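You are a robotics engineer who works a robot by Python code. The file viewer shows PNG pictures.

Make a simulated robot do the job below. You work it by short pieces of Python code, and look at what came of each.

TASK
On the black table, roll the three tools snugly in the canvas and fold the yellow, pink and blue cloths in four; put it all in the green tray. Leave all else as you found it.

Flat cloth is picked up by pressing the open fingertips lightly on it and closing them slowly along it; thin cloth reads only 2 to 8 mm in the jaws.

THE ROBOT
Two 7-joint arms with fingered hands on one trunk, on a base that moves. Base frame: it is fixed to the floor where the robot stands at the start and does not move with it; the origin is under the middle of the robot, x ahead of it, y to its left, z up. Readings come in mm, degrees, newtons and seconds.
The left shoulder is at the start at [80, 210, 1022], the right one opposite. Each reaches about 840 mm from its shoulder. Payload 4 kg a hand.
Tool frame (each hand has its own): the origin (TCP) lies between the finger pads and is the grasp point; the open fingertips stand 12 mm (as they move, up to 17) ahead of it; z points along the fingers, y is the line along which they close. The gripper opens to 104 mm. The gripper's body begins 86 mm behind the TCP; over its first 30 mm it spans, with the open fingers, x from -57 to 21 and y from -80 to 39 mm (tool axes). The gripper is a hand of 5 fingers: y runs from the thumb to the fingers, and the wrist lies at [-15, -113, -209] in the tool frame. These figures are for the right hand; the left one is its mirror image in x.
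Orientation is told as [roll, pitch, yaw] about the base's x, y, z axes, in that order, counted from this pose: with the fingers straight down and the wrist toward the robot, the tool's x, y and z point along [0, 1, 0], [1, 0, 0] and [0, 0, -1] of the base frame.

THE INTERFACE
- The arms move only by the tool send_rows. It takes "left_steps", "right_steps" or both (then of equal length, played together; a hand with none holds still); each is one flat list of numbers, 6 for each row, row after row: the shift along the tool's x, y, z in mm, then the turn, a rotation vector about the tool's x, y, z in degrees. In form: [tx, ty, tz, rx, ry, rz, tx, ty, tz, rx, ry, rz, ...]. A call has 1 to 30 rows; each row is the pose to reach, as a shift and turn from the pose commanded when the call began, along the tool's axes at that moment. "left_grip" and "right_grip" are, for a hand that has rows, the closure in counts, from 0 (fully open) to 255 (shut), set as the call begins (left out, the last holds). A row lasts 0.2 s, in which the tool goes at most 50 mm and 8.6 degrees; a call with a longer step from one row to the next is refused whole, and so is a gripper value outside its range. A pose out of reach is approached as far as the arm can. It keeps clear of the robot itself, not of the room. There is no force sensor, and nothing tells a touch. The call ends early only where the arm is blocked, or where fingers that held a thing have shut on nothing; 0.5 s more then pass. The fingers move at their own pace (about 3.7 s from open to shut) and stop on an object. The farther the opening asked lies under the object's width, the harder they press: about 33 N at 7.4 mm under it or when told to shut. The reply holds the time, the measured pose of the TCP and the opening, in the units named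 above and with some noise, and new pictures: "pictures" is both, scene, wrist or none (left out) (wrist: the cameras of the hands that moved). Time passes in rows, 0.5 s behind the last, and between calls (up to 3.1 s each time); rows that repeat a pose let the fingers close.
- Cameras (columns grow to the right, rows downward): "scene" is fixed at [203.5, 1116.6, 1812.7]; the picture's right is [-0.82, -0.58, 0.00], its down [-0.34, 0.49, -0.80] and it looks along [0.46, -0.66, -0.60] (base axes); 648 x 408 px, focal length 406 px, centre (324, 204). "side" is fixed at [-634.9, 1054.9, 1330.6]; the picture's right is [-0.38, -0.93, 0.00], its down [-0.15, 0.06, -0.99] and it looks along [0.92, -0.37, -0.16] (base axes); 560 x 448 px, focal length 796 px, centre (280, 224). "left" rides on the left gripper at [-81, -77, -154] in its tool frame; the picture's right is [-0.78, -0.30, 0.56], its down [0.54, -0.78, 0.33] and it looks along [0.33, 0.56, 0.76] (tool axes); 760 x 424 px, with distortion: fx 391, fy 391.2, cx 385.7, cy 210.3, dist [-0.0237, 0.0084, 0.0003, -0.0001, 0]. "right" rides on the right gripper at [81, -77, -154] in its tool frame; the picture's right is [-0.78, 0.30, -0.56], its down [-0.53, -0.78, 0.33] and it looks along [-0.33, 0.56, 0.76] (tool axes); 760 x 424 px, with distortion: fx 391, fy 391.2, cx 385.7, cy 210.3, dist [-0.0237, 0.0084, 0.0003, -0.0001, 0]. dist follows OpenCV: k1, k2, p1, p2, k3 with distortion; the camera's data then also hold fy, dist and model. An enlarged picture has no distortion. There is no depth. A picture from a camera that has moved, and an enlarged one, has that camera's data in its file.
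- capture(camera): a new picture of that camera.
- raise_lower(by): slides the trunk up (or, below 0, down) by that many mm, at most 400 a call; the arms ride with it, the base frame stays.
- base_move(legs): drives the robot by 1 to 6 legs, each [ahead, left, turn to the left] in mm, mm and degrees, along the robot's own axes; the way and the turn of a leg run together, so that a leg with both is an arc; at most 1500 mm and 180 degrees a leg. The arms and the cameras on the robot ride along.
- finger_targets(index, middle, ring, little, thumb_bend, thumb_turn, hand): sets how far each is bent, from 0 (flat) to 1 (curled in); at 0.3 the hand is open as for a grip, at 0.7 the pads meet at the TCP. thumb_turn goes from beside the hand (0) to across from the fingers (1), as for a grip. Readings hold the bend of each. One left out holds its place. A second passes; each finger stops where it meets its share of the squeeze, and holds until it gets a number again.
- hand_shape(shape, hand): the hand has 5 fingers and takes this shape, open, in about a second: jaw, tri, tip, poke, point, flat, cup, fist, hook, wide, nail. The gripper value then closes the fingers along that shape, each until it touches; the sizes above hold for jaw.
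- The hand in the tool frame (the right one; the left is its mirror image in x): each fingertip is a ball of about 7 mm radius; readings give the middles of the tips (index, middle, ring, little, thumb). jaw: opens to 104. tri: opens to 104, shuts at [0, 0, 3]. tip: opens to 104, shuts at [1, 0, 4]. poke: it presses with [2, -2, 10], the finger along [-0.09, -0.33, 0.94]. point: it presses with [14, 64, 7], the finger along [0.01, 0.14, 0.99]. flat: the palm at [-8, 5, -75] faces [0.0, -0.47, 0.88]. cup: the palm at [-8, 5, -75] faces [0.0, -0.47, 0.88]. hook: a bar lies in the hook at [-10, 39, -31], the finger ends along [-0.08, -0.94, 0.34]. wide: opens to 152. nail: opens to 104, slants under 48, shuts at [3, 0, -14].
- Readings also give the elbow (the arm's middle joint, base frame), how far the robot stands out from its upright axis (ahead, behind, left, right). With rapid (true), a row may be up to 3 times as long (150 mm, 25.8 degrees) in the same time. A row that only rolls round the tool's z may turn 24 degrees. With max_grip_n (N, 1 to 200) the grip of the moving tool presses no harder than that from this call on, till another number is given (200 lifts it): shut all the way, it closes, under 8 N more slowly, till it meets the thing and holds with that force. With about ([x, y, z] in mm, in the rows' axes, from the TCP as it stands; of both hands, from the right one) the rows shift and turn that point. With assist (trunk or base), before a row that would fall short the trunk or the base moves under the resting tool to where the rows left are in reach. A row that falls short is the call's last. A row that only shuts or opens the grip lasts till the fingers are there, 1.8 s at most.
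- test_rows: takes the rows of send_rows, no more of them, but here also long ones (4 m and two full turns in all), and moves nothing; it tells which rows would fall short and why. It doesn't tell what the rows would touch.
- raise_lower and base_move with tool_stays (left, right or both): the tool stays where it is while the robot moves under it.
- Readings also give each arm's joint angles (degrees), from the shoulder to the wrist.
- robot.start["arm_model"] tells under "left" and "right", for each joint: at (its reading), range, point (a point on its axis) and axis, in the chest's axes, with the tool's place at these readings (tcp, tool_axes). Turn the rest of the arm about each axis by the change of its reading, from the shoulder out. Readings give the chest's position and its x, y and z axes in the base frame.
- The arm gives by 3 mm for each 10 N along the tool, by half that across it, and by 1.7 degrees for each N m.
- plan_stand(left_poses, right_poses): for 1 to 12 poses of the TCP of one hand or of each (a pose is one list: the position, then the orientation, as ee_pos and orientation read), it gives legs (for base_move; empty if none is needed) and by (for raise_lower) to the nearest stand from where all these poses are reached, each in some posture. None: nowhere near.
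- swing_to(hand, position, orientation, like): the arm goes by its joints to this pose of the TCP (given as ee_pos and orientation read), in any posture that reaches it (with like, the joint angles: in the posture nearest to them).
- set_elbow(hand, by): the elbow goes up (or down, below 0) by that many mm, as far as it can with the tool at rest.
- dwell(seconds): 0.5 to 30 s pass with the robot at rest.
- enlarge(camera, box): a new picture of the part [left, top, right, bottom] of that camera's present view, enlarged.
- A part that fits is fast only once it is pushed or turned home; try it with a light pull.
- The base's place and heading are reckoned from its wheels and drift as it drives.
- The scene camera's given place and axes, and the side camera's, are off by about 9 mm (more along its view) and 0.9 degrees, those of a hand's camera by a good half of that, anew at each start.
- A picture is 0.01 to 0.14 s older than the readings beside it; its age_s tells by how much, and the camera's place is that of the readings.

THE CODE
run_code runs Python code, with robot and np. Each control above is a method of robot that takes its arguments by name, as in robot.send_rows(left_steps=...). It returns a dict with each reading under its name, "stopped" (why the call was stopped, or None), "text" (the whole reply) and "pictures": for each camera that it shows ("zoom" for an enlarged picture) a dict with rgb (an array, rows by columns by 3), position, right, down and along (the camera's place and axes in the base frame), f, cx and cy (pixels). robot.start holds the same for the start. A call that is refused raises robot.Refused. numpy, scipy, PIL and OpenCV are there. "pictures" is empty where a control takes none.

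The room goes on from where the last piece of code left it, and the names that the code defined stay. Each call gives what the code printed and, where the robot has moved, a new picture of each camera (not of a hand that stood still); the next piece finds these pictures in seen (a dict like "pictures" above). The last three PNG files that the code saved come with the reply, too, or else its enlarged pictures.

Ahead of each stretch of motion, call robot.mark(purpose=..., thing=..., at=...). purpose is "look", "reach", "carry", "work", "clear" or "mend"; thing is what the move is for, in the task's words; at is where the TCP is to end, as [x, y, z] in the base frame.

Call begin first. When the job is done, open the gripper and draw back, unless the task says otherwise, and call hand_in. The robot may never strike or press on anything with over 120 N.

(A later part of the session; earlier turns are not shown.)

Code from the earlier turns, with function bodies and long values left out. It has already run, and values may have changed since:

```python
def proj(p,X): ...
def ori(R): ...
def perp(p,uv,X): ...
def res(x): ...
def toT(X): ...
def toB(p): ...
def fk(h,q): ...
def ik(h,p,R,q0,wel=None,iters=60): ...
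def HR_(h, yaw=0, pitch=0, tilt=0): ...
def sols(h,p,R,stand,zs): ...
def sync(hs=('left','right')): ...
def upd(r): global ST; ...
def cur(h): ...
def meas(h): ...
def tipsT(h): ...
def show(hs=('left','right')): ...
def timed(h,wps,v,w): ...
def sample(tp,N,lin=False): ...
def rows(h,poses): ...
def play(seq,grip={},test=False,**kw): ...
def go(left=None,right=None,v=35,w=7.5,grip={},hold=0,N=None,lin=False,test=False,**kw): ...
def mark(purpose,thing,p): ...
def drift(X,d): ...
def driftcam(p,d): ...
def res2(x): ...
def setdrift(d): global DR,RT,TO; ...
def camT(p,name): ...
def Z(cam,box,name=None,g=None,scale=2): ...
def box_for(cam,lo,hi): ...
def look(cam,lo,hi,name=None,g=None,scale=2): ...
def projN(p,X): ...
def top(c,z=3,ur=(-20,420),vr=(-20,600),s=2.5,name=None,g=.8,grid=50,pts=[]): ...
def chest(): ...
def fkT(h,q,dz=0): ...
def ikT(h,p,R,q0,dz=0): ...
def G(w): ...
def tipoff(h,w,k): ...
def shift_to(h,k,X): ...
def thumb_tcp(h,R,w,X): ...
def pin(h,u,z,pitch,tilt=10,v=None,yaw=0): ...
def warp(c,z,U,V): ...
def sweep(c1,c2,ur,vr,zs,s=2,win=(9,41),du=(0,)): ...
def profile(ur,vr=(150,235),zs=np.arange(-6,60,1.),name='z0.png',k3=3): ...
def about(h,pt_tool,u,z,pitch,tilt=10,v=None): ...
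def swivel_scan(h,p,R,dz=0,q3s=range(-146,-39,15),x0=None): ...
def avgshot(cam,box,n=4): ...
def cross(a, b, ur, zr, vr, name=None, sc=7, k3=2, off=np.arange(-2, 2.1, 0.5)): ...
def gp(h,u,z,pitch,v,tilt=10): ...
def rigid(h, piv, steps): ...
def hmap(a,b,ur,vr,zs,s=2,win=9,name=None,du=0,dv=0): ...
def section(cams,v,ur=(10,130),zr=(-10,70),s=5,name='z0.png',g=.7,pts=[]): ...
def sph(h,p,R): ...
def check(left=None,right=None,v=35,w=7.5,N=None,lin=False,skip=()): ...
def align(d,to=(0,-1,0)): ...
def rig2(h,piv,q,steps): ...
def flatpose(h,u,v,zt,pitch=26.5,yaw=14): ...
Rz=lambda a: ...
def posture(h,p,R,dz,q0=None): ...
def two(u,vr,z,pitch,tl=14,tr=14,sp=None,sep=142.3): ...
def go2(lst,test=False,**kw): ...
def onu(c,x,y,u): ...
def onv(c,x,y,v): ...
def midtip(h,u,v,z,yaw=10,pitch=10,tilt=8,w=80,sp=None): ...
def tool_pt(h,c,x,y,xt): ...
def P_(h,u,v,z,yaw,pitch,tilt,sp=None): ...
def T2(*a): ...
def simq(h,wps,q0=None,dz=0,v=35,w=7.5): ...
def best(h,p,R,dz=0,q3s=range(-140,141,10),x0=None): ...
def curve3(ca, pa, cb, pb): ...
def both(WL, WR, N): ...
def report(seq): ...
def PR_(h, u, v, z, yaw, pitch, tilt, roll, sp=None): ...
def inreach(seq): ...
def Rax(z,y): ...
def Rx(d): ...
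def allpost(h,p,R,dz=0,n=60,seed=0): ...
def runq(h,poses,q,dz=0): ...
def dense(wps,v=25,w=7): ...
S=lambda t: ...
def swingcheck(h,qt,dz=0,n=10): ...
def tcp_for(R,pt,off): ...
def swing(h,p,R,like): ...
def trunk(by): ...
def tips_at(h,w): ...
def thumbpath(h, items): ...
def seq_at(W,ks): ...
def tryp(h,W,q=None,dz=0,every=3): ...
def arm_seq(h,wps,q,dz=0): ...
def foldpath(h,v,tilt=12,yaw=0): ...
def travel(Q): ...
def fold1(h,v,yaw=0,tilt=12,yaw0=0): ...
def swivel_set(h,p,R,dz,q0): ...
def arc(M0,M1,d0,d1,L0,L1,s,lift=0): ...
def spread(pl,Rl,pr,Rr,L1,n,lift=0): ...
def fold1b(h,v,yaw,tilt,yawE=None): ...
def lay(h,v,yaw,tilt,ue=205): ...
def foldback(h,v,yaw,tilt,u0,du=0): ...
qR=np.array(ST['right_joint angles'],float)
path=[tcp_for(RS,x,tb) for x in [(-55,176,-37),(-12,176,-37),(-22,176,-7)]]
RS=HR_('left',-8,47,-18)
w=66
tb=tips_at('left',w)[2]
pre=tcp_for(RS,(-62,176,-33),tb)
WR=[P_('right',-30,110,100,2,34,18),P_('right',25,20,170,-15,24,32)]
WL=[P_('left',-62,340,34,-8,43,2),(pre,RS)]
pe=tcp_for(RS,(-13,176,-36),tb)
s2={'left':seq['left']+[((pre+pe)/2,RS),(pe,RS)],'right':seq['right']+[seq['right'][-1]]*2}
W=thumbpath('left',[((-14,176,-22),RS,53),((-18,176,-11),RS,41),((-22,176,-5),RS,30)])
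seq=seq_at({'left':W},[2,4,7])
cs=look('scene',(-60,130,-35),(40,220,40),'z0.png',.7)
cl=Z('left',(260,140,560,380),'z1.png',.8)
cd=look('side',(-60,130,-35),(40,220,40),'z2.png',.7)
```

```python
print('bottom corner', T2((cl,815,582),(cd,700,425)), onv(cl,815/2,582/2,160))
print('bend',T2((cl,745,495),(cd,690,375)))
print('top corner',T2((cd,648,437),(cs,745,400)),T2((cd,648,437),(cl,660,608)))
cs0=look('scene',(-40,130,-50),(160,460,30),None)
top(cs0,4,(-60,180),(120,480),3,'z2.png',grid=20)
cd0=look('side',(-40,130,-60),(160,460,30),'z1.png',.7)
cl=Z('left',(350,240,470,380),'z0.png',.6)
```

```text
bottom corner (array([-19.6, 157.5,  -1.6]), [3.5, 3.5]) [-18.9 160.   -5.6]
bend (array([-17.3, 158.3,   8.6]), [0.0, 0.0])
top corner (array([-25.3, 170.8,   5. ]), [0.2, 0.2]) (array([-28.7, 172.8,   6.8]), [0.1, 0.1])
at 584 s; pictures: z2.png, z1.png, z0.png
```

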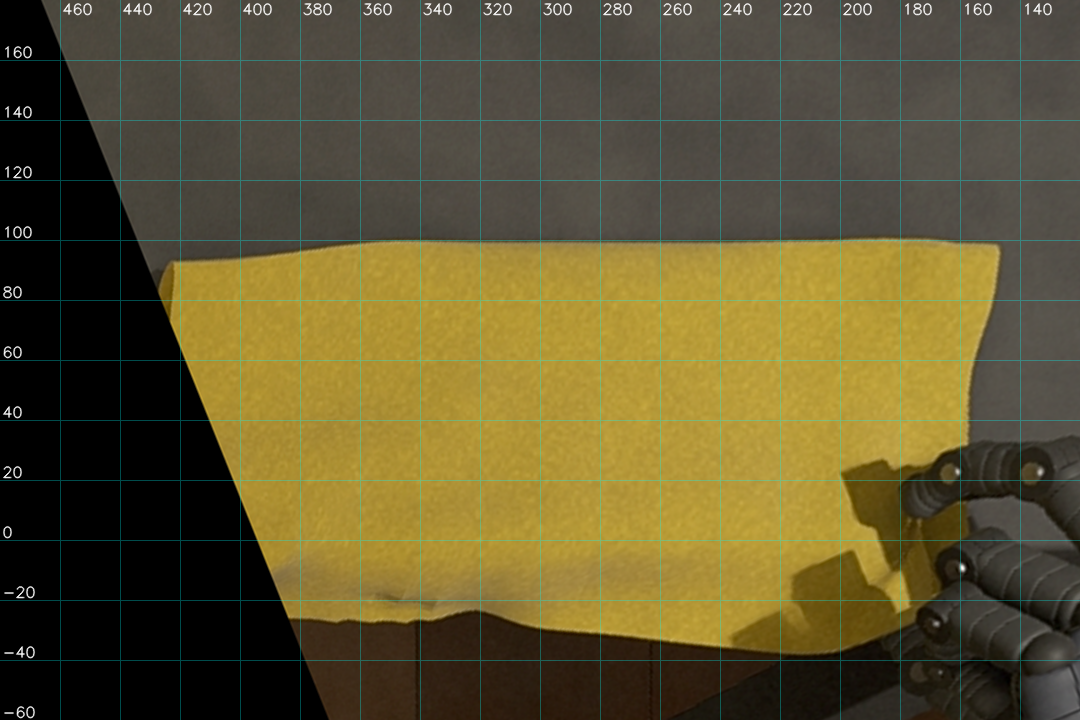

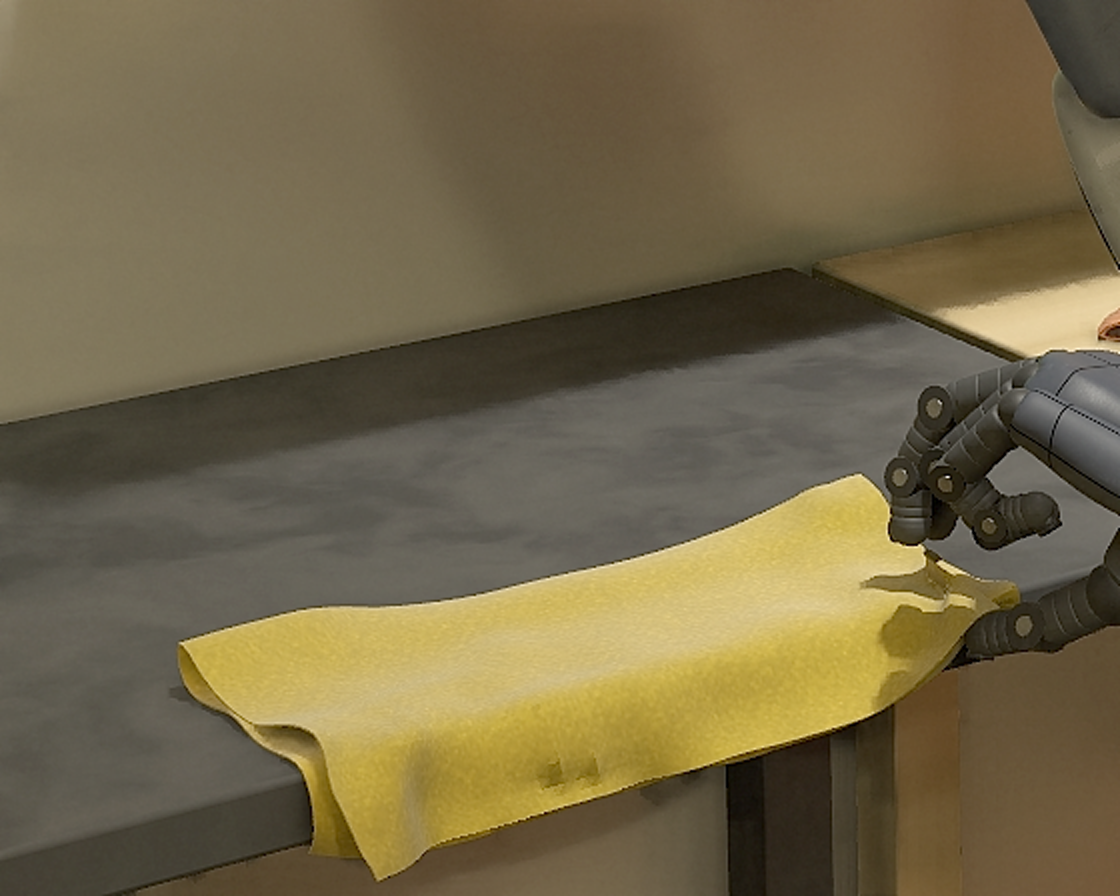

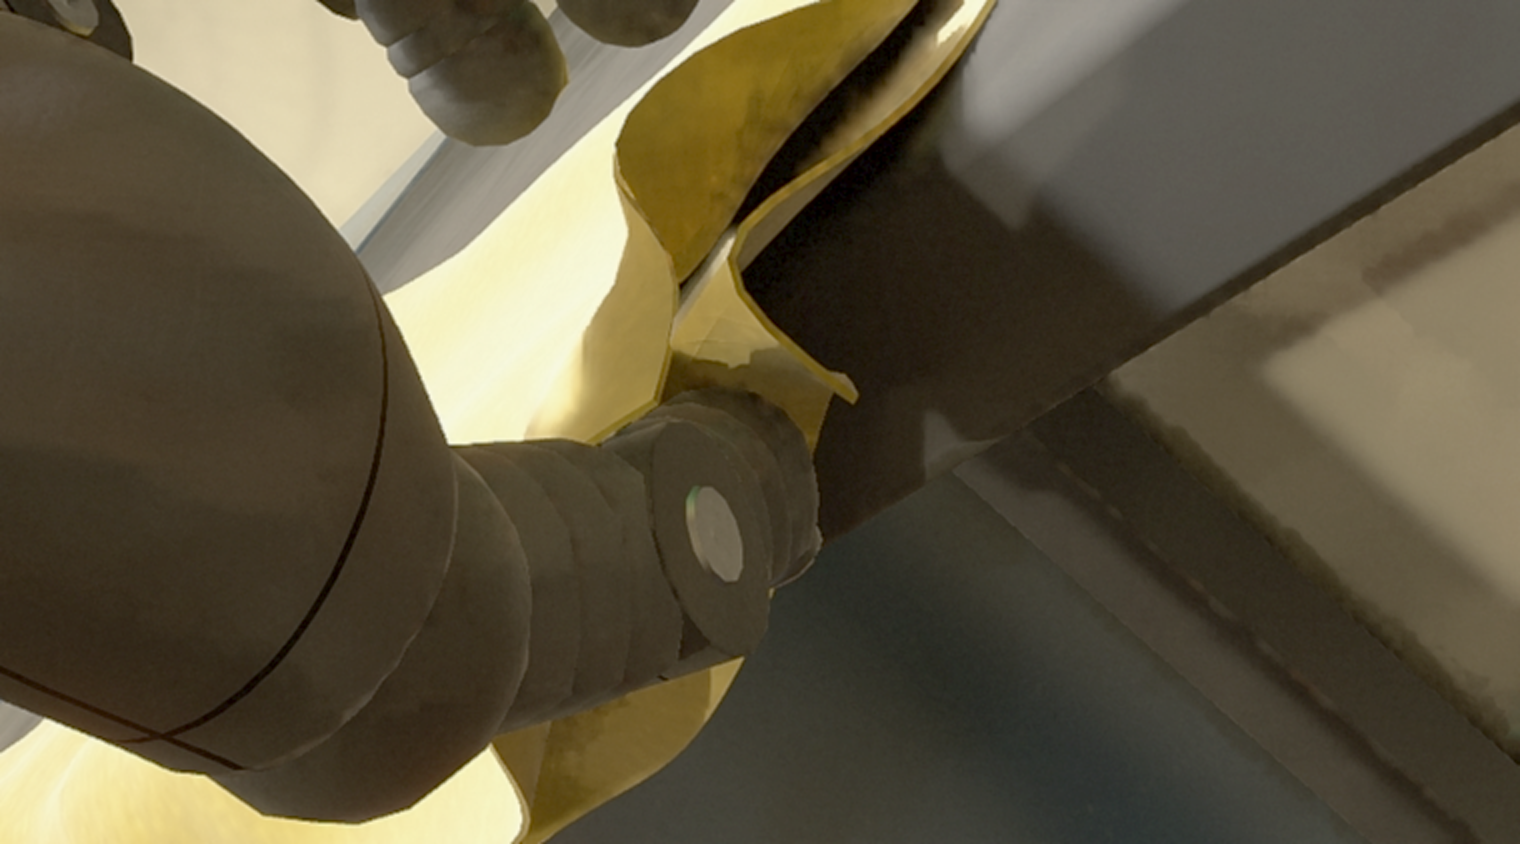

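```python
W=thumbpath('left',[((-28,176,-17),RS,42),((-32,176,-31),RS,55),((-28,176,-42),RS,68)])
seq=seq_at({'left':W},[2,4,7]);assert inreach(seq)
mark('mend','yellow cloth',W[-1][0])
play(seq,grip={'left':G(68)})
show(['left']);print(tipsT('left')[[0,1,4]])
cs=look('scene',(-60,130,-45),(40,220,40),'z0.png',.7)
cl=Z('left',(300,160,560,400),'z1.png',.7)
cd=look('side',(-60,130,-45),(40,220,40),'z2.png',.7)
```

```text
left t 586.2 pos [ -2.  179.   -9.8] err [-0.4  0.2 -0.5] rot err [ 0.1 -0.1  0.1] open 69.0 elbow [-324.  285.  256.] q [  73.  -28. -102.   27.   47.   85.  -55.]
[[ 30.  177.   15.9]
 [ 26.  191.2  20.9]
 [-28.  175.8 -42.5]]
at 586 s; pictures: scene, left, side, z0.png, z1.png, z2.png
```

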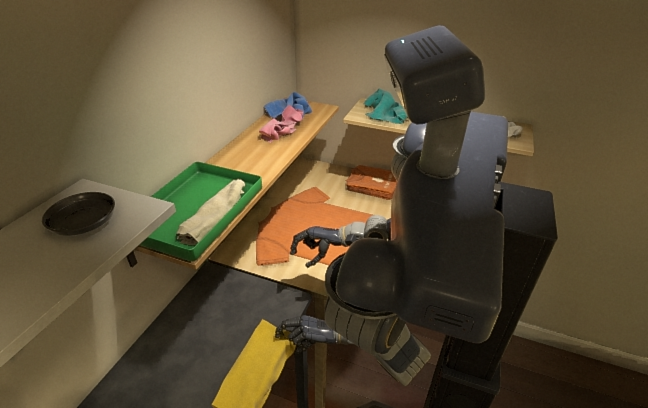

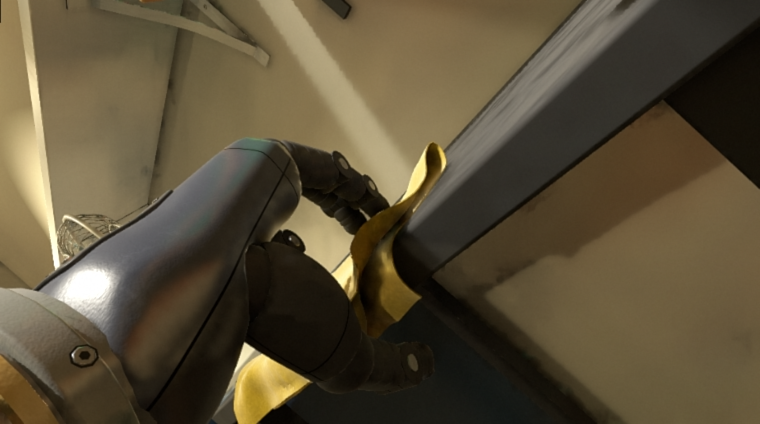

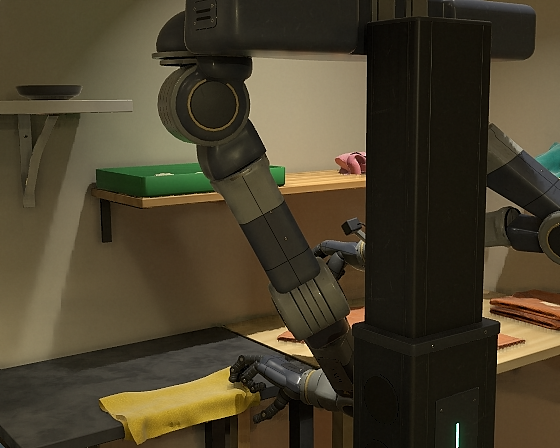

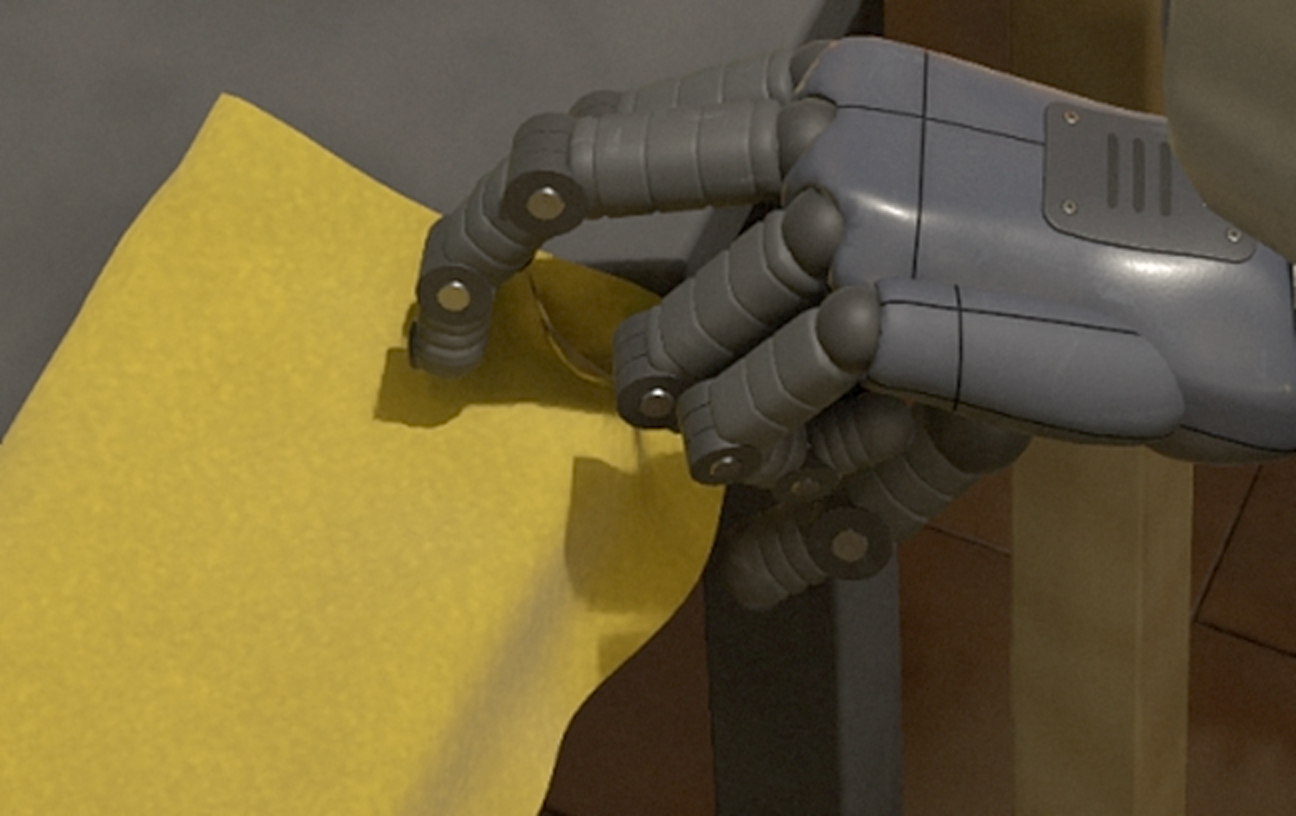

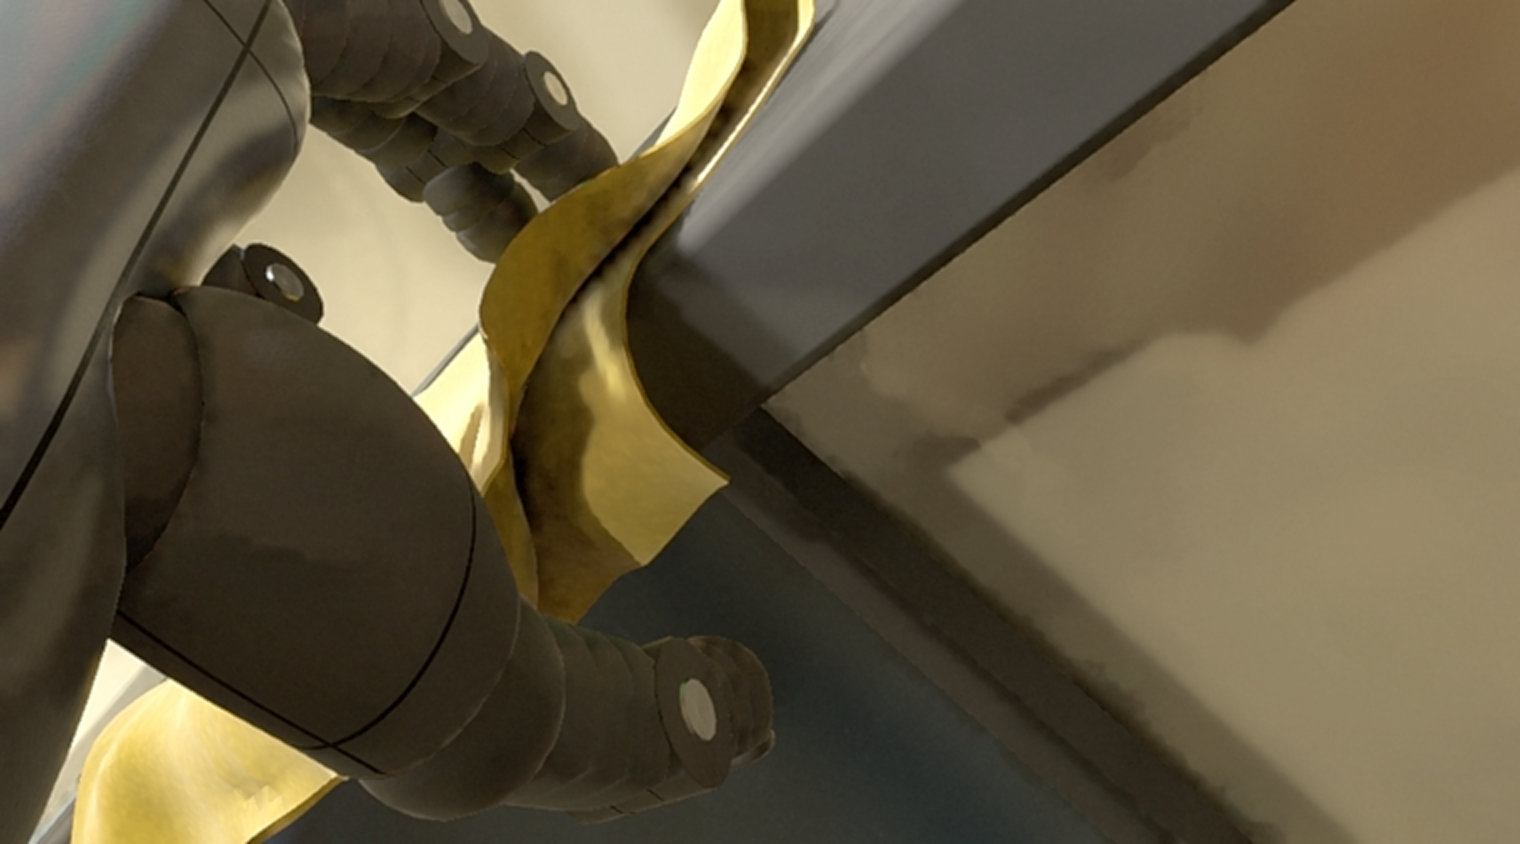

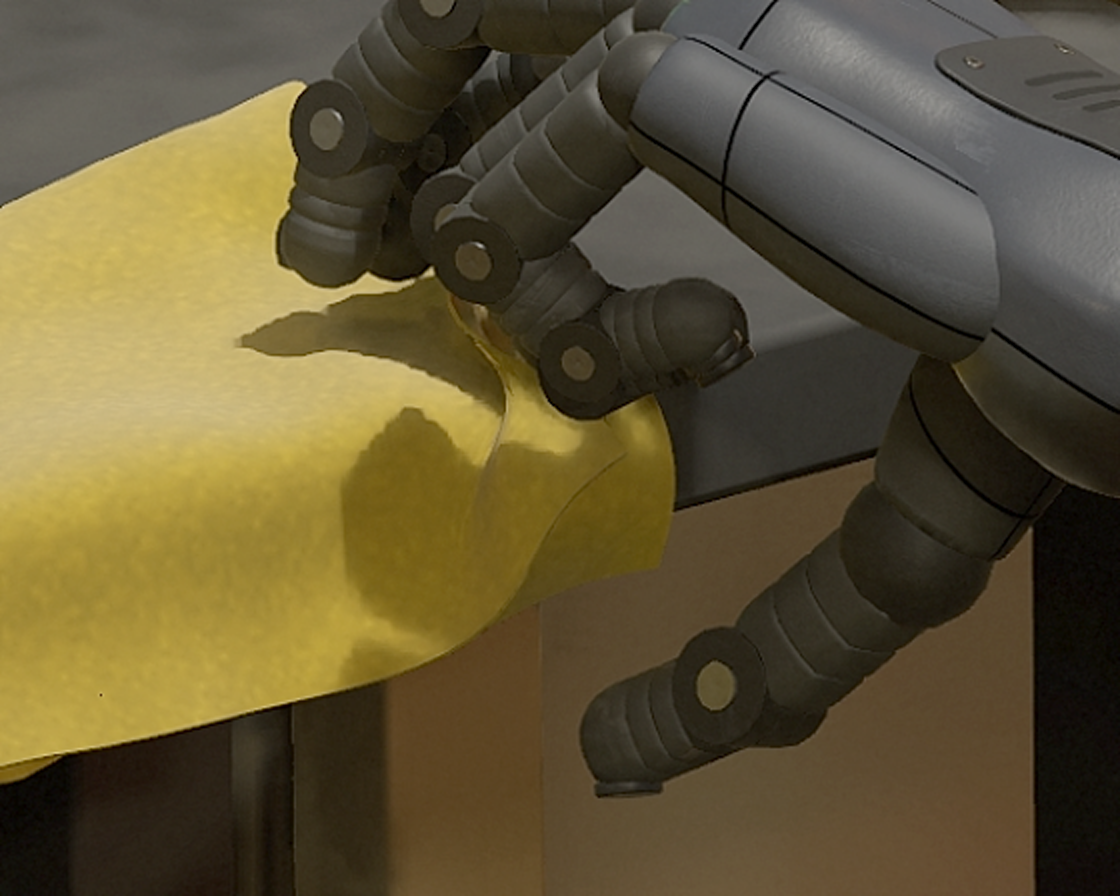

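```python
show(['left','right'])
cs=look('scene',(-60,130,-60),(160,460,30),'z0.png',.7)
cd=look('side',(-60,130,-70),(100,300,40),'z1.png',.8)
cl=look('left',(-50,140,-60),(50,230,30),'z2.png',.8)
```

```text
left t 586.2 pos [ -2.  179.   -9.8] err [-0.4  0.2 -0.5] rot err [ 0.1 -0.1  0.1] open 69.0 elbow [-324.  285.  256.] q [  73.  -28. -102.   27.   47.   85.  -55.]
right t 586.2 pos [ 25.5  18.5 169.8] err [ 0.5 -1.5 -0.2] rot err [0.1 0.2 0.1] open 41.2 elbow [-462. -121.  329.] q [-31. -46.  23. 120.  20.  -9.  27.]
at 586 s; pictures: z0.png, z1.png, z2.png
```

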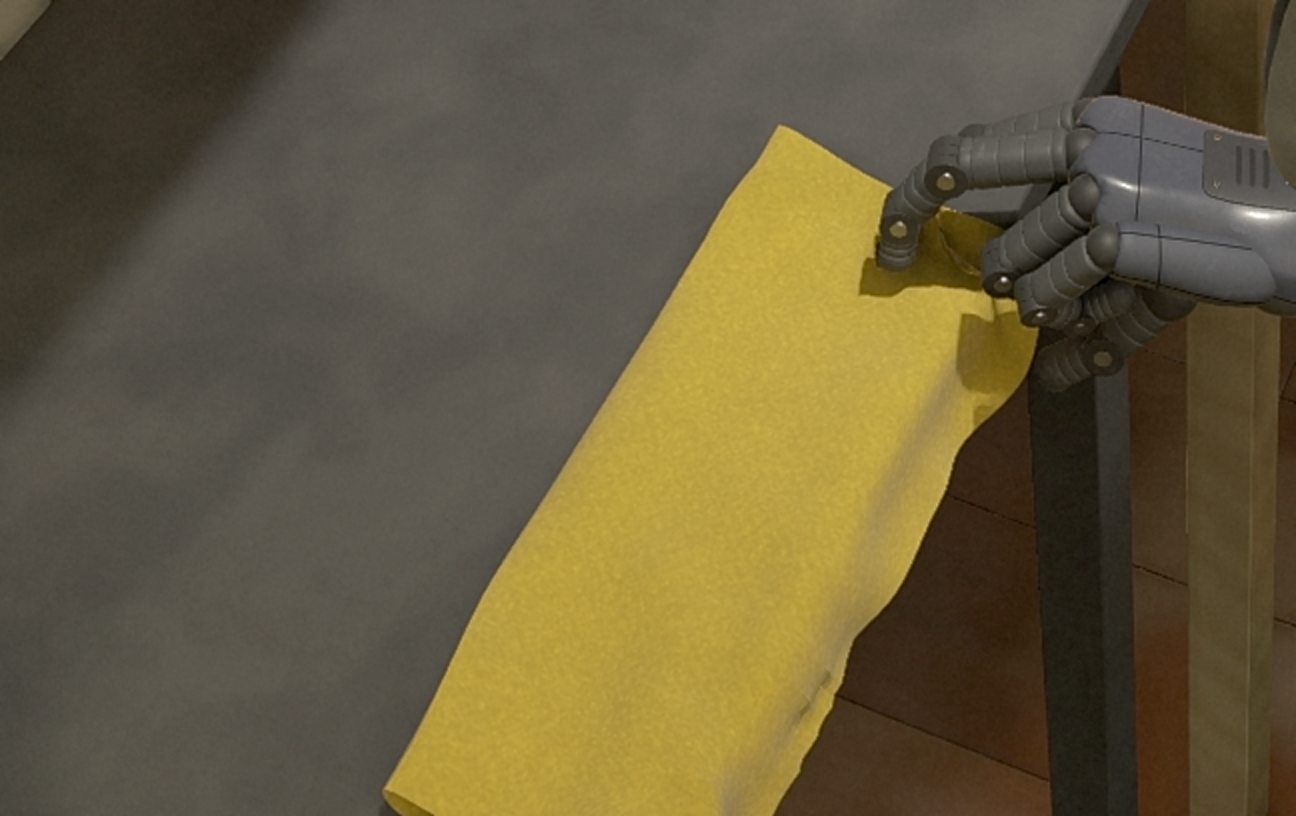

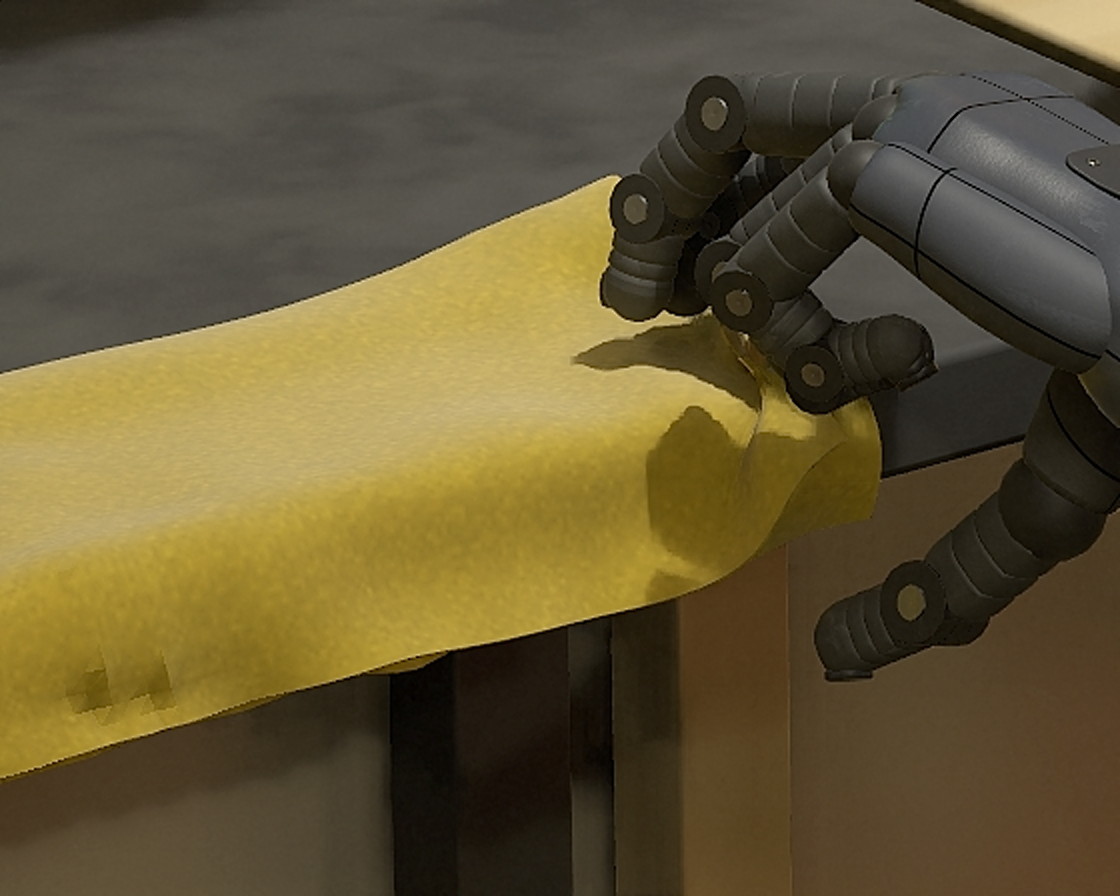

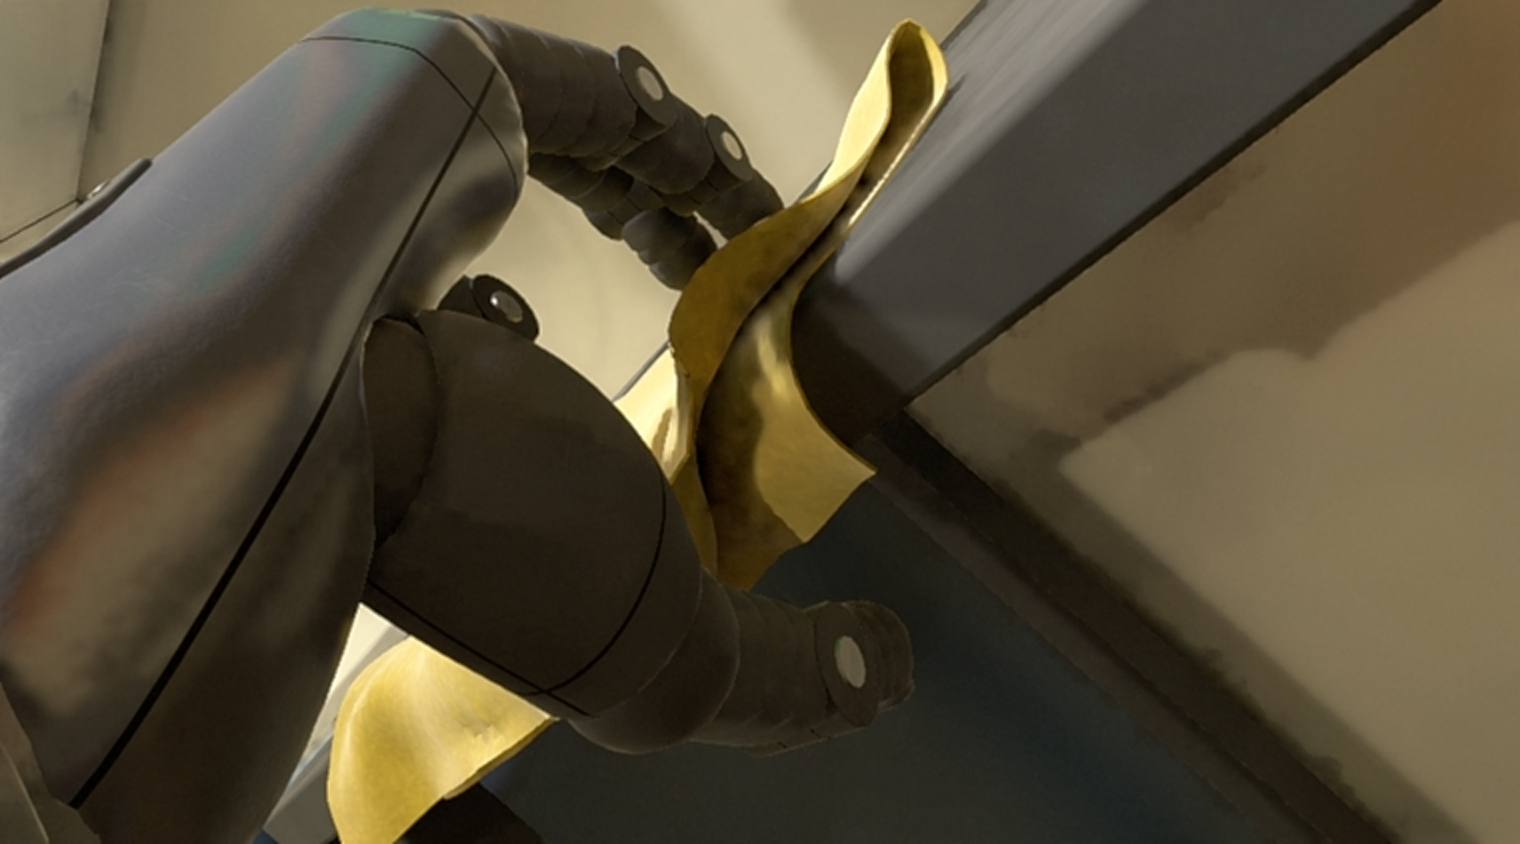

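```python
print('bottom corner',T2((cl,875,470),(cd,870,517)))
print(tipsT('left'))
for v in (158,165,172,180,190): print(v,onv(cl,875/2,470/2,v).round(1),onv(cl,808/2,541/2,v).round(1),onv(cl,760/2,580/2,v).round(1),'side',onv(cd,870/2,517/2,v).round(1),onv(cd,800/2,533/2,v).round(1),onv(cd,760/2,552/2,v).round(1))
print(curve3(cl,[(875,470),(840,502),(808,541),(770,565)],cd,[(872,515),(830,522),(790,536),(755,553)]))
for p in [(-1,160,-1.5),(-1,160,-27.5),(-1,176,-27.5),(-1,200,-27.5)]: print(p,np.array(proj(cl,p))*2,np.array(proj(cd,p))*2)
print('thumb',np.array(proj(cl,tipsT('left')[4]))*2,np.array(proj(cd,tipsT('left')[4]))*2)
```

```text
bottom corner (array([-12.5, 159.4, -25.3]), [0.7, 0.7])
[[ 30.  177.   15.9]
 [ 26.  191.2  20.9]
 [-51.4 178.9  26.4]
 [-60.4 185.   32. ]
 [-28.  175.8 -42.5]]
158 [-13.4 158.  -24.2] [-31.8 158.  -20.6] [-41.9 158.  -17.6] side [-10.7 158.  -26.9] [ 15.9 158.  -39. ] [ 31.5 158.  -48.3]
165 [ -7.1 165.  -26.4] [-26.5 165.  -22.6] [-37.1 165.  -19.4] side [-21.1 165.  -21.9] [  5.2 165.  -33.9] [ 20.7 165.  -43.1]
172 [ -0.7 172.  -28.6] [-21.1 172.  -24.7] [-32.3 172.  -21.3] side [-31.6 172.  -16.9] [ -5.5 172.  -28.8] [  9.9 172.  -37.9]
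180 [  6.6 180.  -31.1] [-15. 180. -27.] [-26.8 180.  -23.4] side [-43.5 180.  -11.2] [-17.7 180.  -22.9] [ -2.5 180.  -32. ]
190 [ 15.7 190.  -34.3] [ -7.3 190.  -29.8] [-19.9 190.  -26. ] side [-58.4 190.   -4. ] [-32.9 190.  -15.6] [-18.  190.  -24.5]
[[-12.8, 159.0, -25.0, 0.5], [-10.2, 172.9, -26.3, 0.0], [-10.5, 185.6, -28.3, 0.3], [-16.2, 189.9, -25.8, 0.4]]
(-1, 160, -1.5) [791.6 329.8] [834.9 388.5]
(-1, 160, -27.5) [911.3 436.9] [836.1 507.5]
(-1, 176, -27.5) [856.3 476.1] [771.9 524.8]
(-1, 200, -27.5) [784.1 527.6] [674.1 551.1]
thumb [863.1 659.3] [845.9 635.2]
at 586 s; pictures: none, as the robot has not moved
```

```python
mark('reach','yellow cloth',(-12,182,4))
W1=thumbpath('left',[((-16,179,-41),RS,68),((-5,181,-38.5),RS,68)])
s1=seq_at({'left':W1},[1,3])
print(inreach(s1))
play(s1)
W2=thumbpath('left',[((-8,181,-33),RS,59),((-13,181,-27.5),RS,48),((-19,181,-18),RS,37),((-22,181,-7),RS,30)])
s2=seq_at({'left':W2},[2,4,6,8])
print(inreach(s2))
play(s2,{'left':G(30)})
print(tipsT('left'));show(['left'])
cs=look('scene',(-60,130,-60),(100,300,30),'z0.png',.7)
cd=look('side',(-60,130,-70),(100,300,40),'z1.png',.8)
cl=look('left',(-50,140,-60),(50,230,30),'z2.png',.8)
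```

```text
True
True
[[  7.5 177.7  18.1]
 [  1.4 192.3  22.4]
 [-60.8 180.2  51.4]
 [-71.2 189.1  55.9]
 [-18.9 181.6  -1.7]]
left t 589.2 pos [ -8.8 182.5  11.5] err [-0.3  0.5 -0.3] rot err [ 0.1 -0.1  0.1] open 20.0 elbow [-346.  306.  253.] q [ 62. -27. -98.  38.  54.  83. -61.]
at 589 s; pictures: scene, left, side, z0.png, z1.png, z2.png
```

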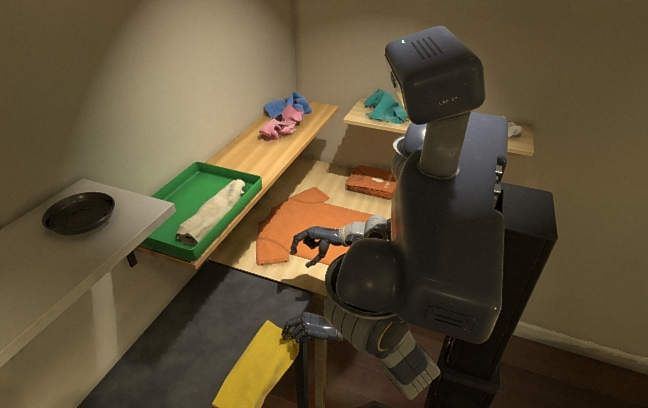

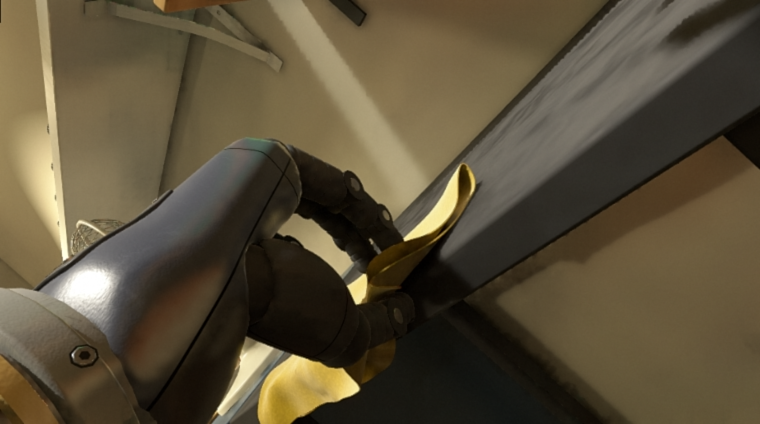

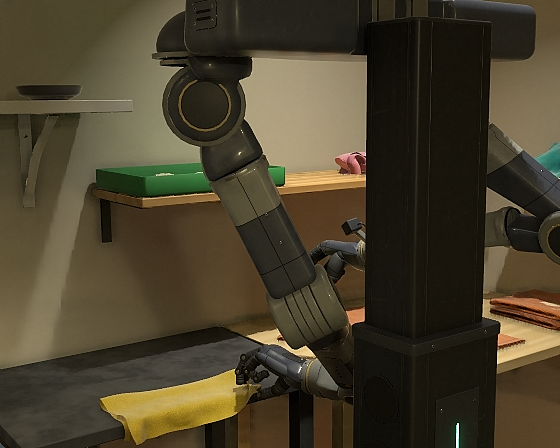

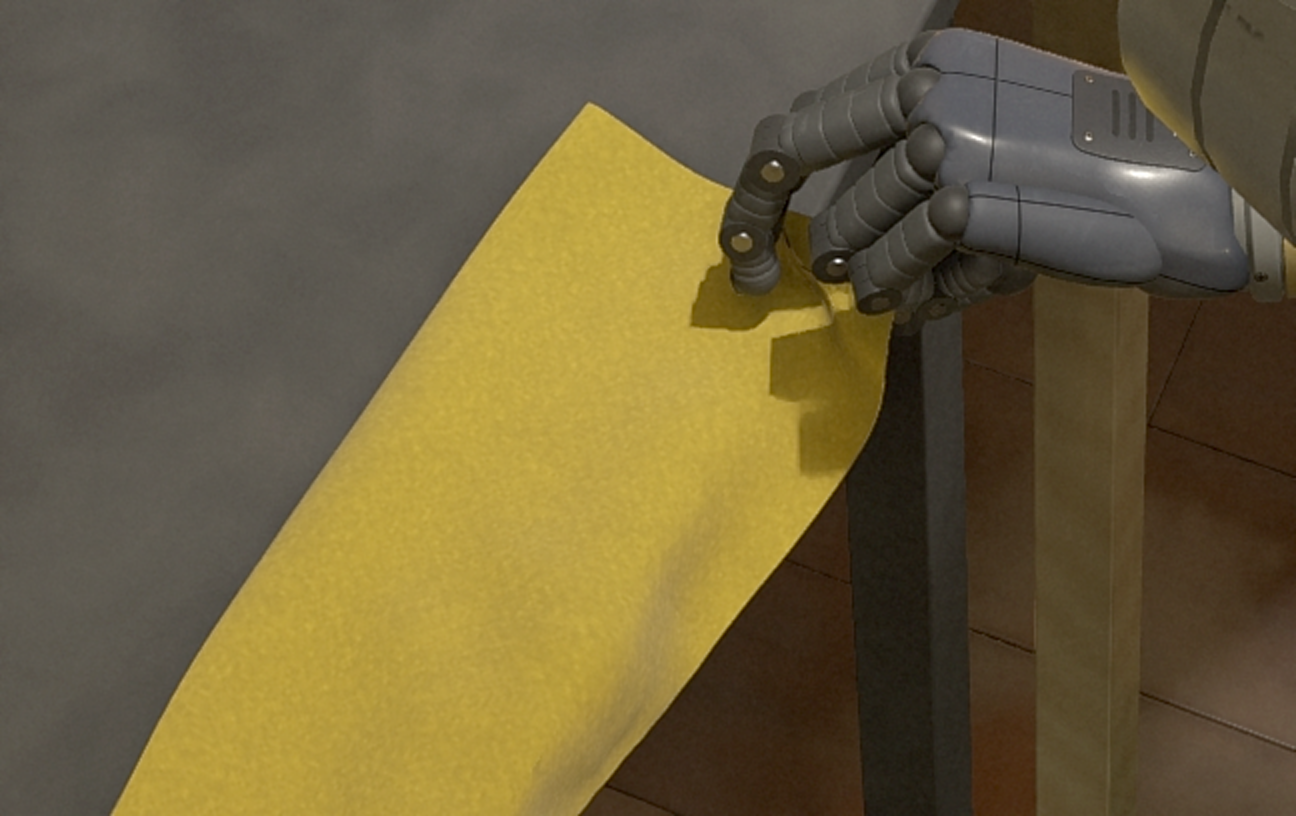

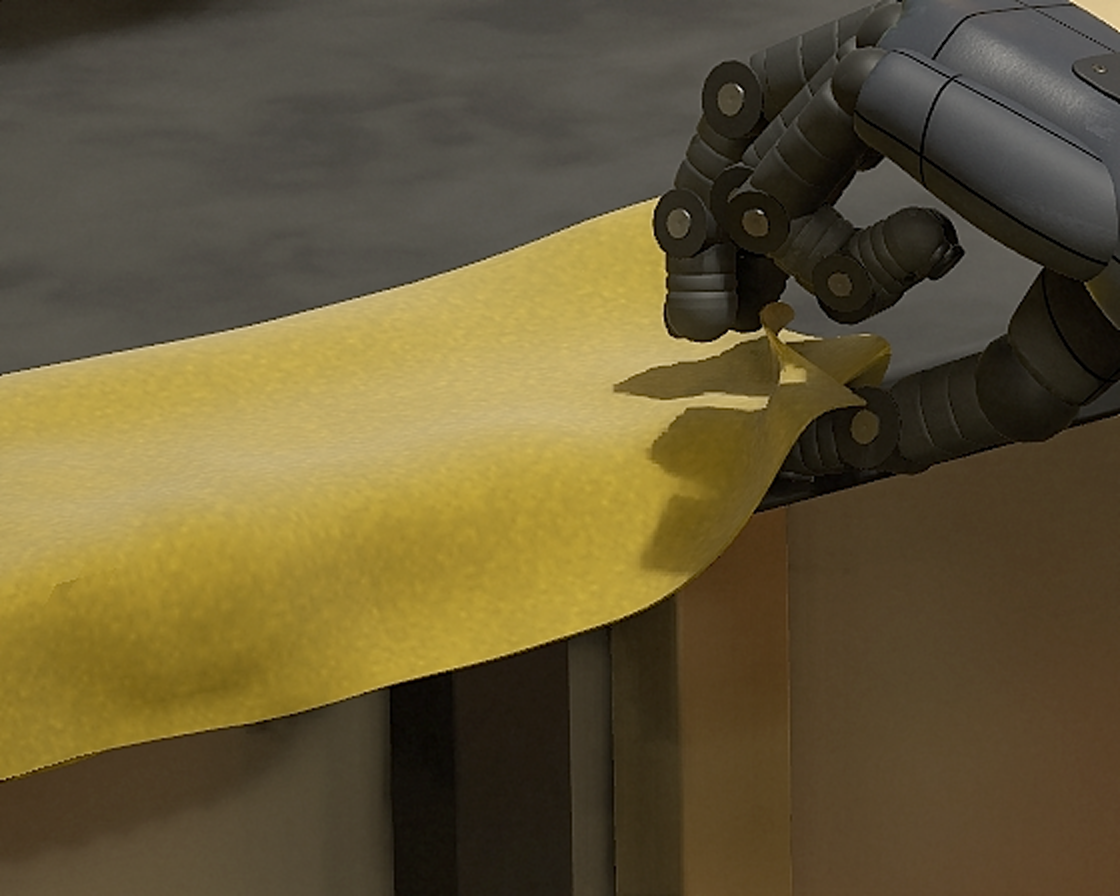

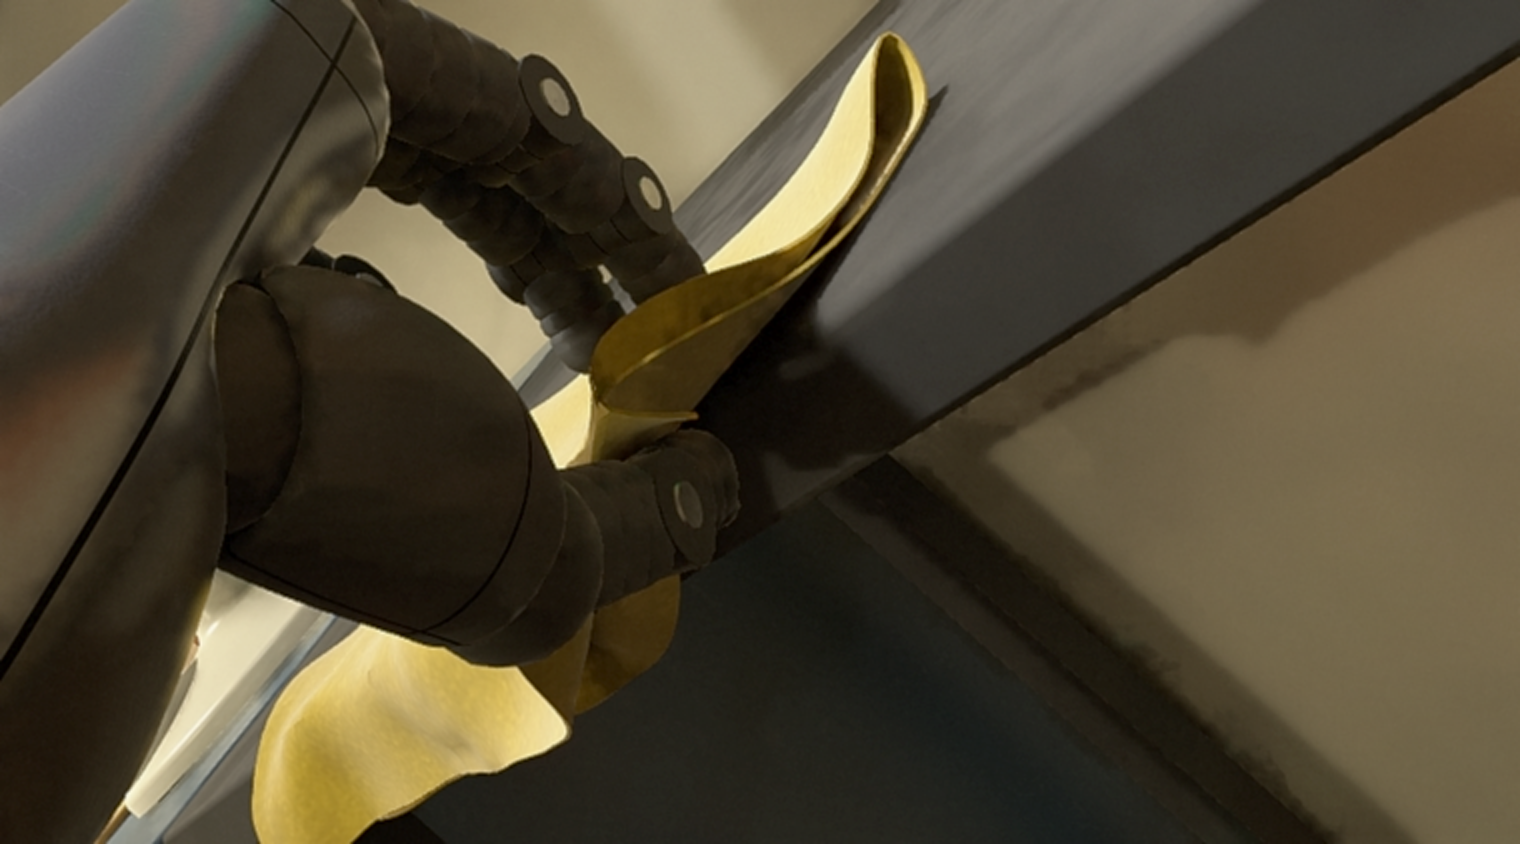

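```python
print('A',T2((cl,695,415),(cd,880,387)),T2((cl,695,415),(cd,850,385)),T2((cl,598,402),(cd,888,345)),T2((cl,590,375),(cd,778,308)))
cd2=look('side',(-45,150,-25),(20,210,25),'z1.png',.7)
cs2=look('scene',(-45,150,-25),(30,220,25),'z0.png',.6)
cr2=look('right',(-60,140,-30),(110,230,25),'z2.png',.7)
for n,c in(('cd2',cd2),('cs2',cs2),('cr2',cr2)): print(n,[ (np.array(proj(c,p))*2).round() for p in tipsT('left')[[0,1,4]]])
```

```text
A (array([-22.5, 163.2,   6.6]), [0.5, 0.5]) (array([-18.3, 167.7,   6.1]), [0.2, 0.2]) (array([-30. , 166.2,  18.5]), [0.5, 0.5]) (array([-13.4, 181.8,  22.2]), [2.1, 2.1])
cd2 [array([456., 173.]), array([355., 179.]), array([583., 479.])]
cs2 [array([575., 241.]), array([567., 322.]), array([745., 415.])]
cr2 [array([ 544., 1000.]), array([ 298., 1035.]), array([ 340., 1451.])]
at 589 s; pictures: z1.png, z0.png, z2.png
```

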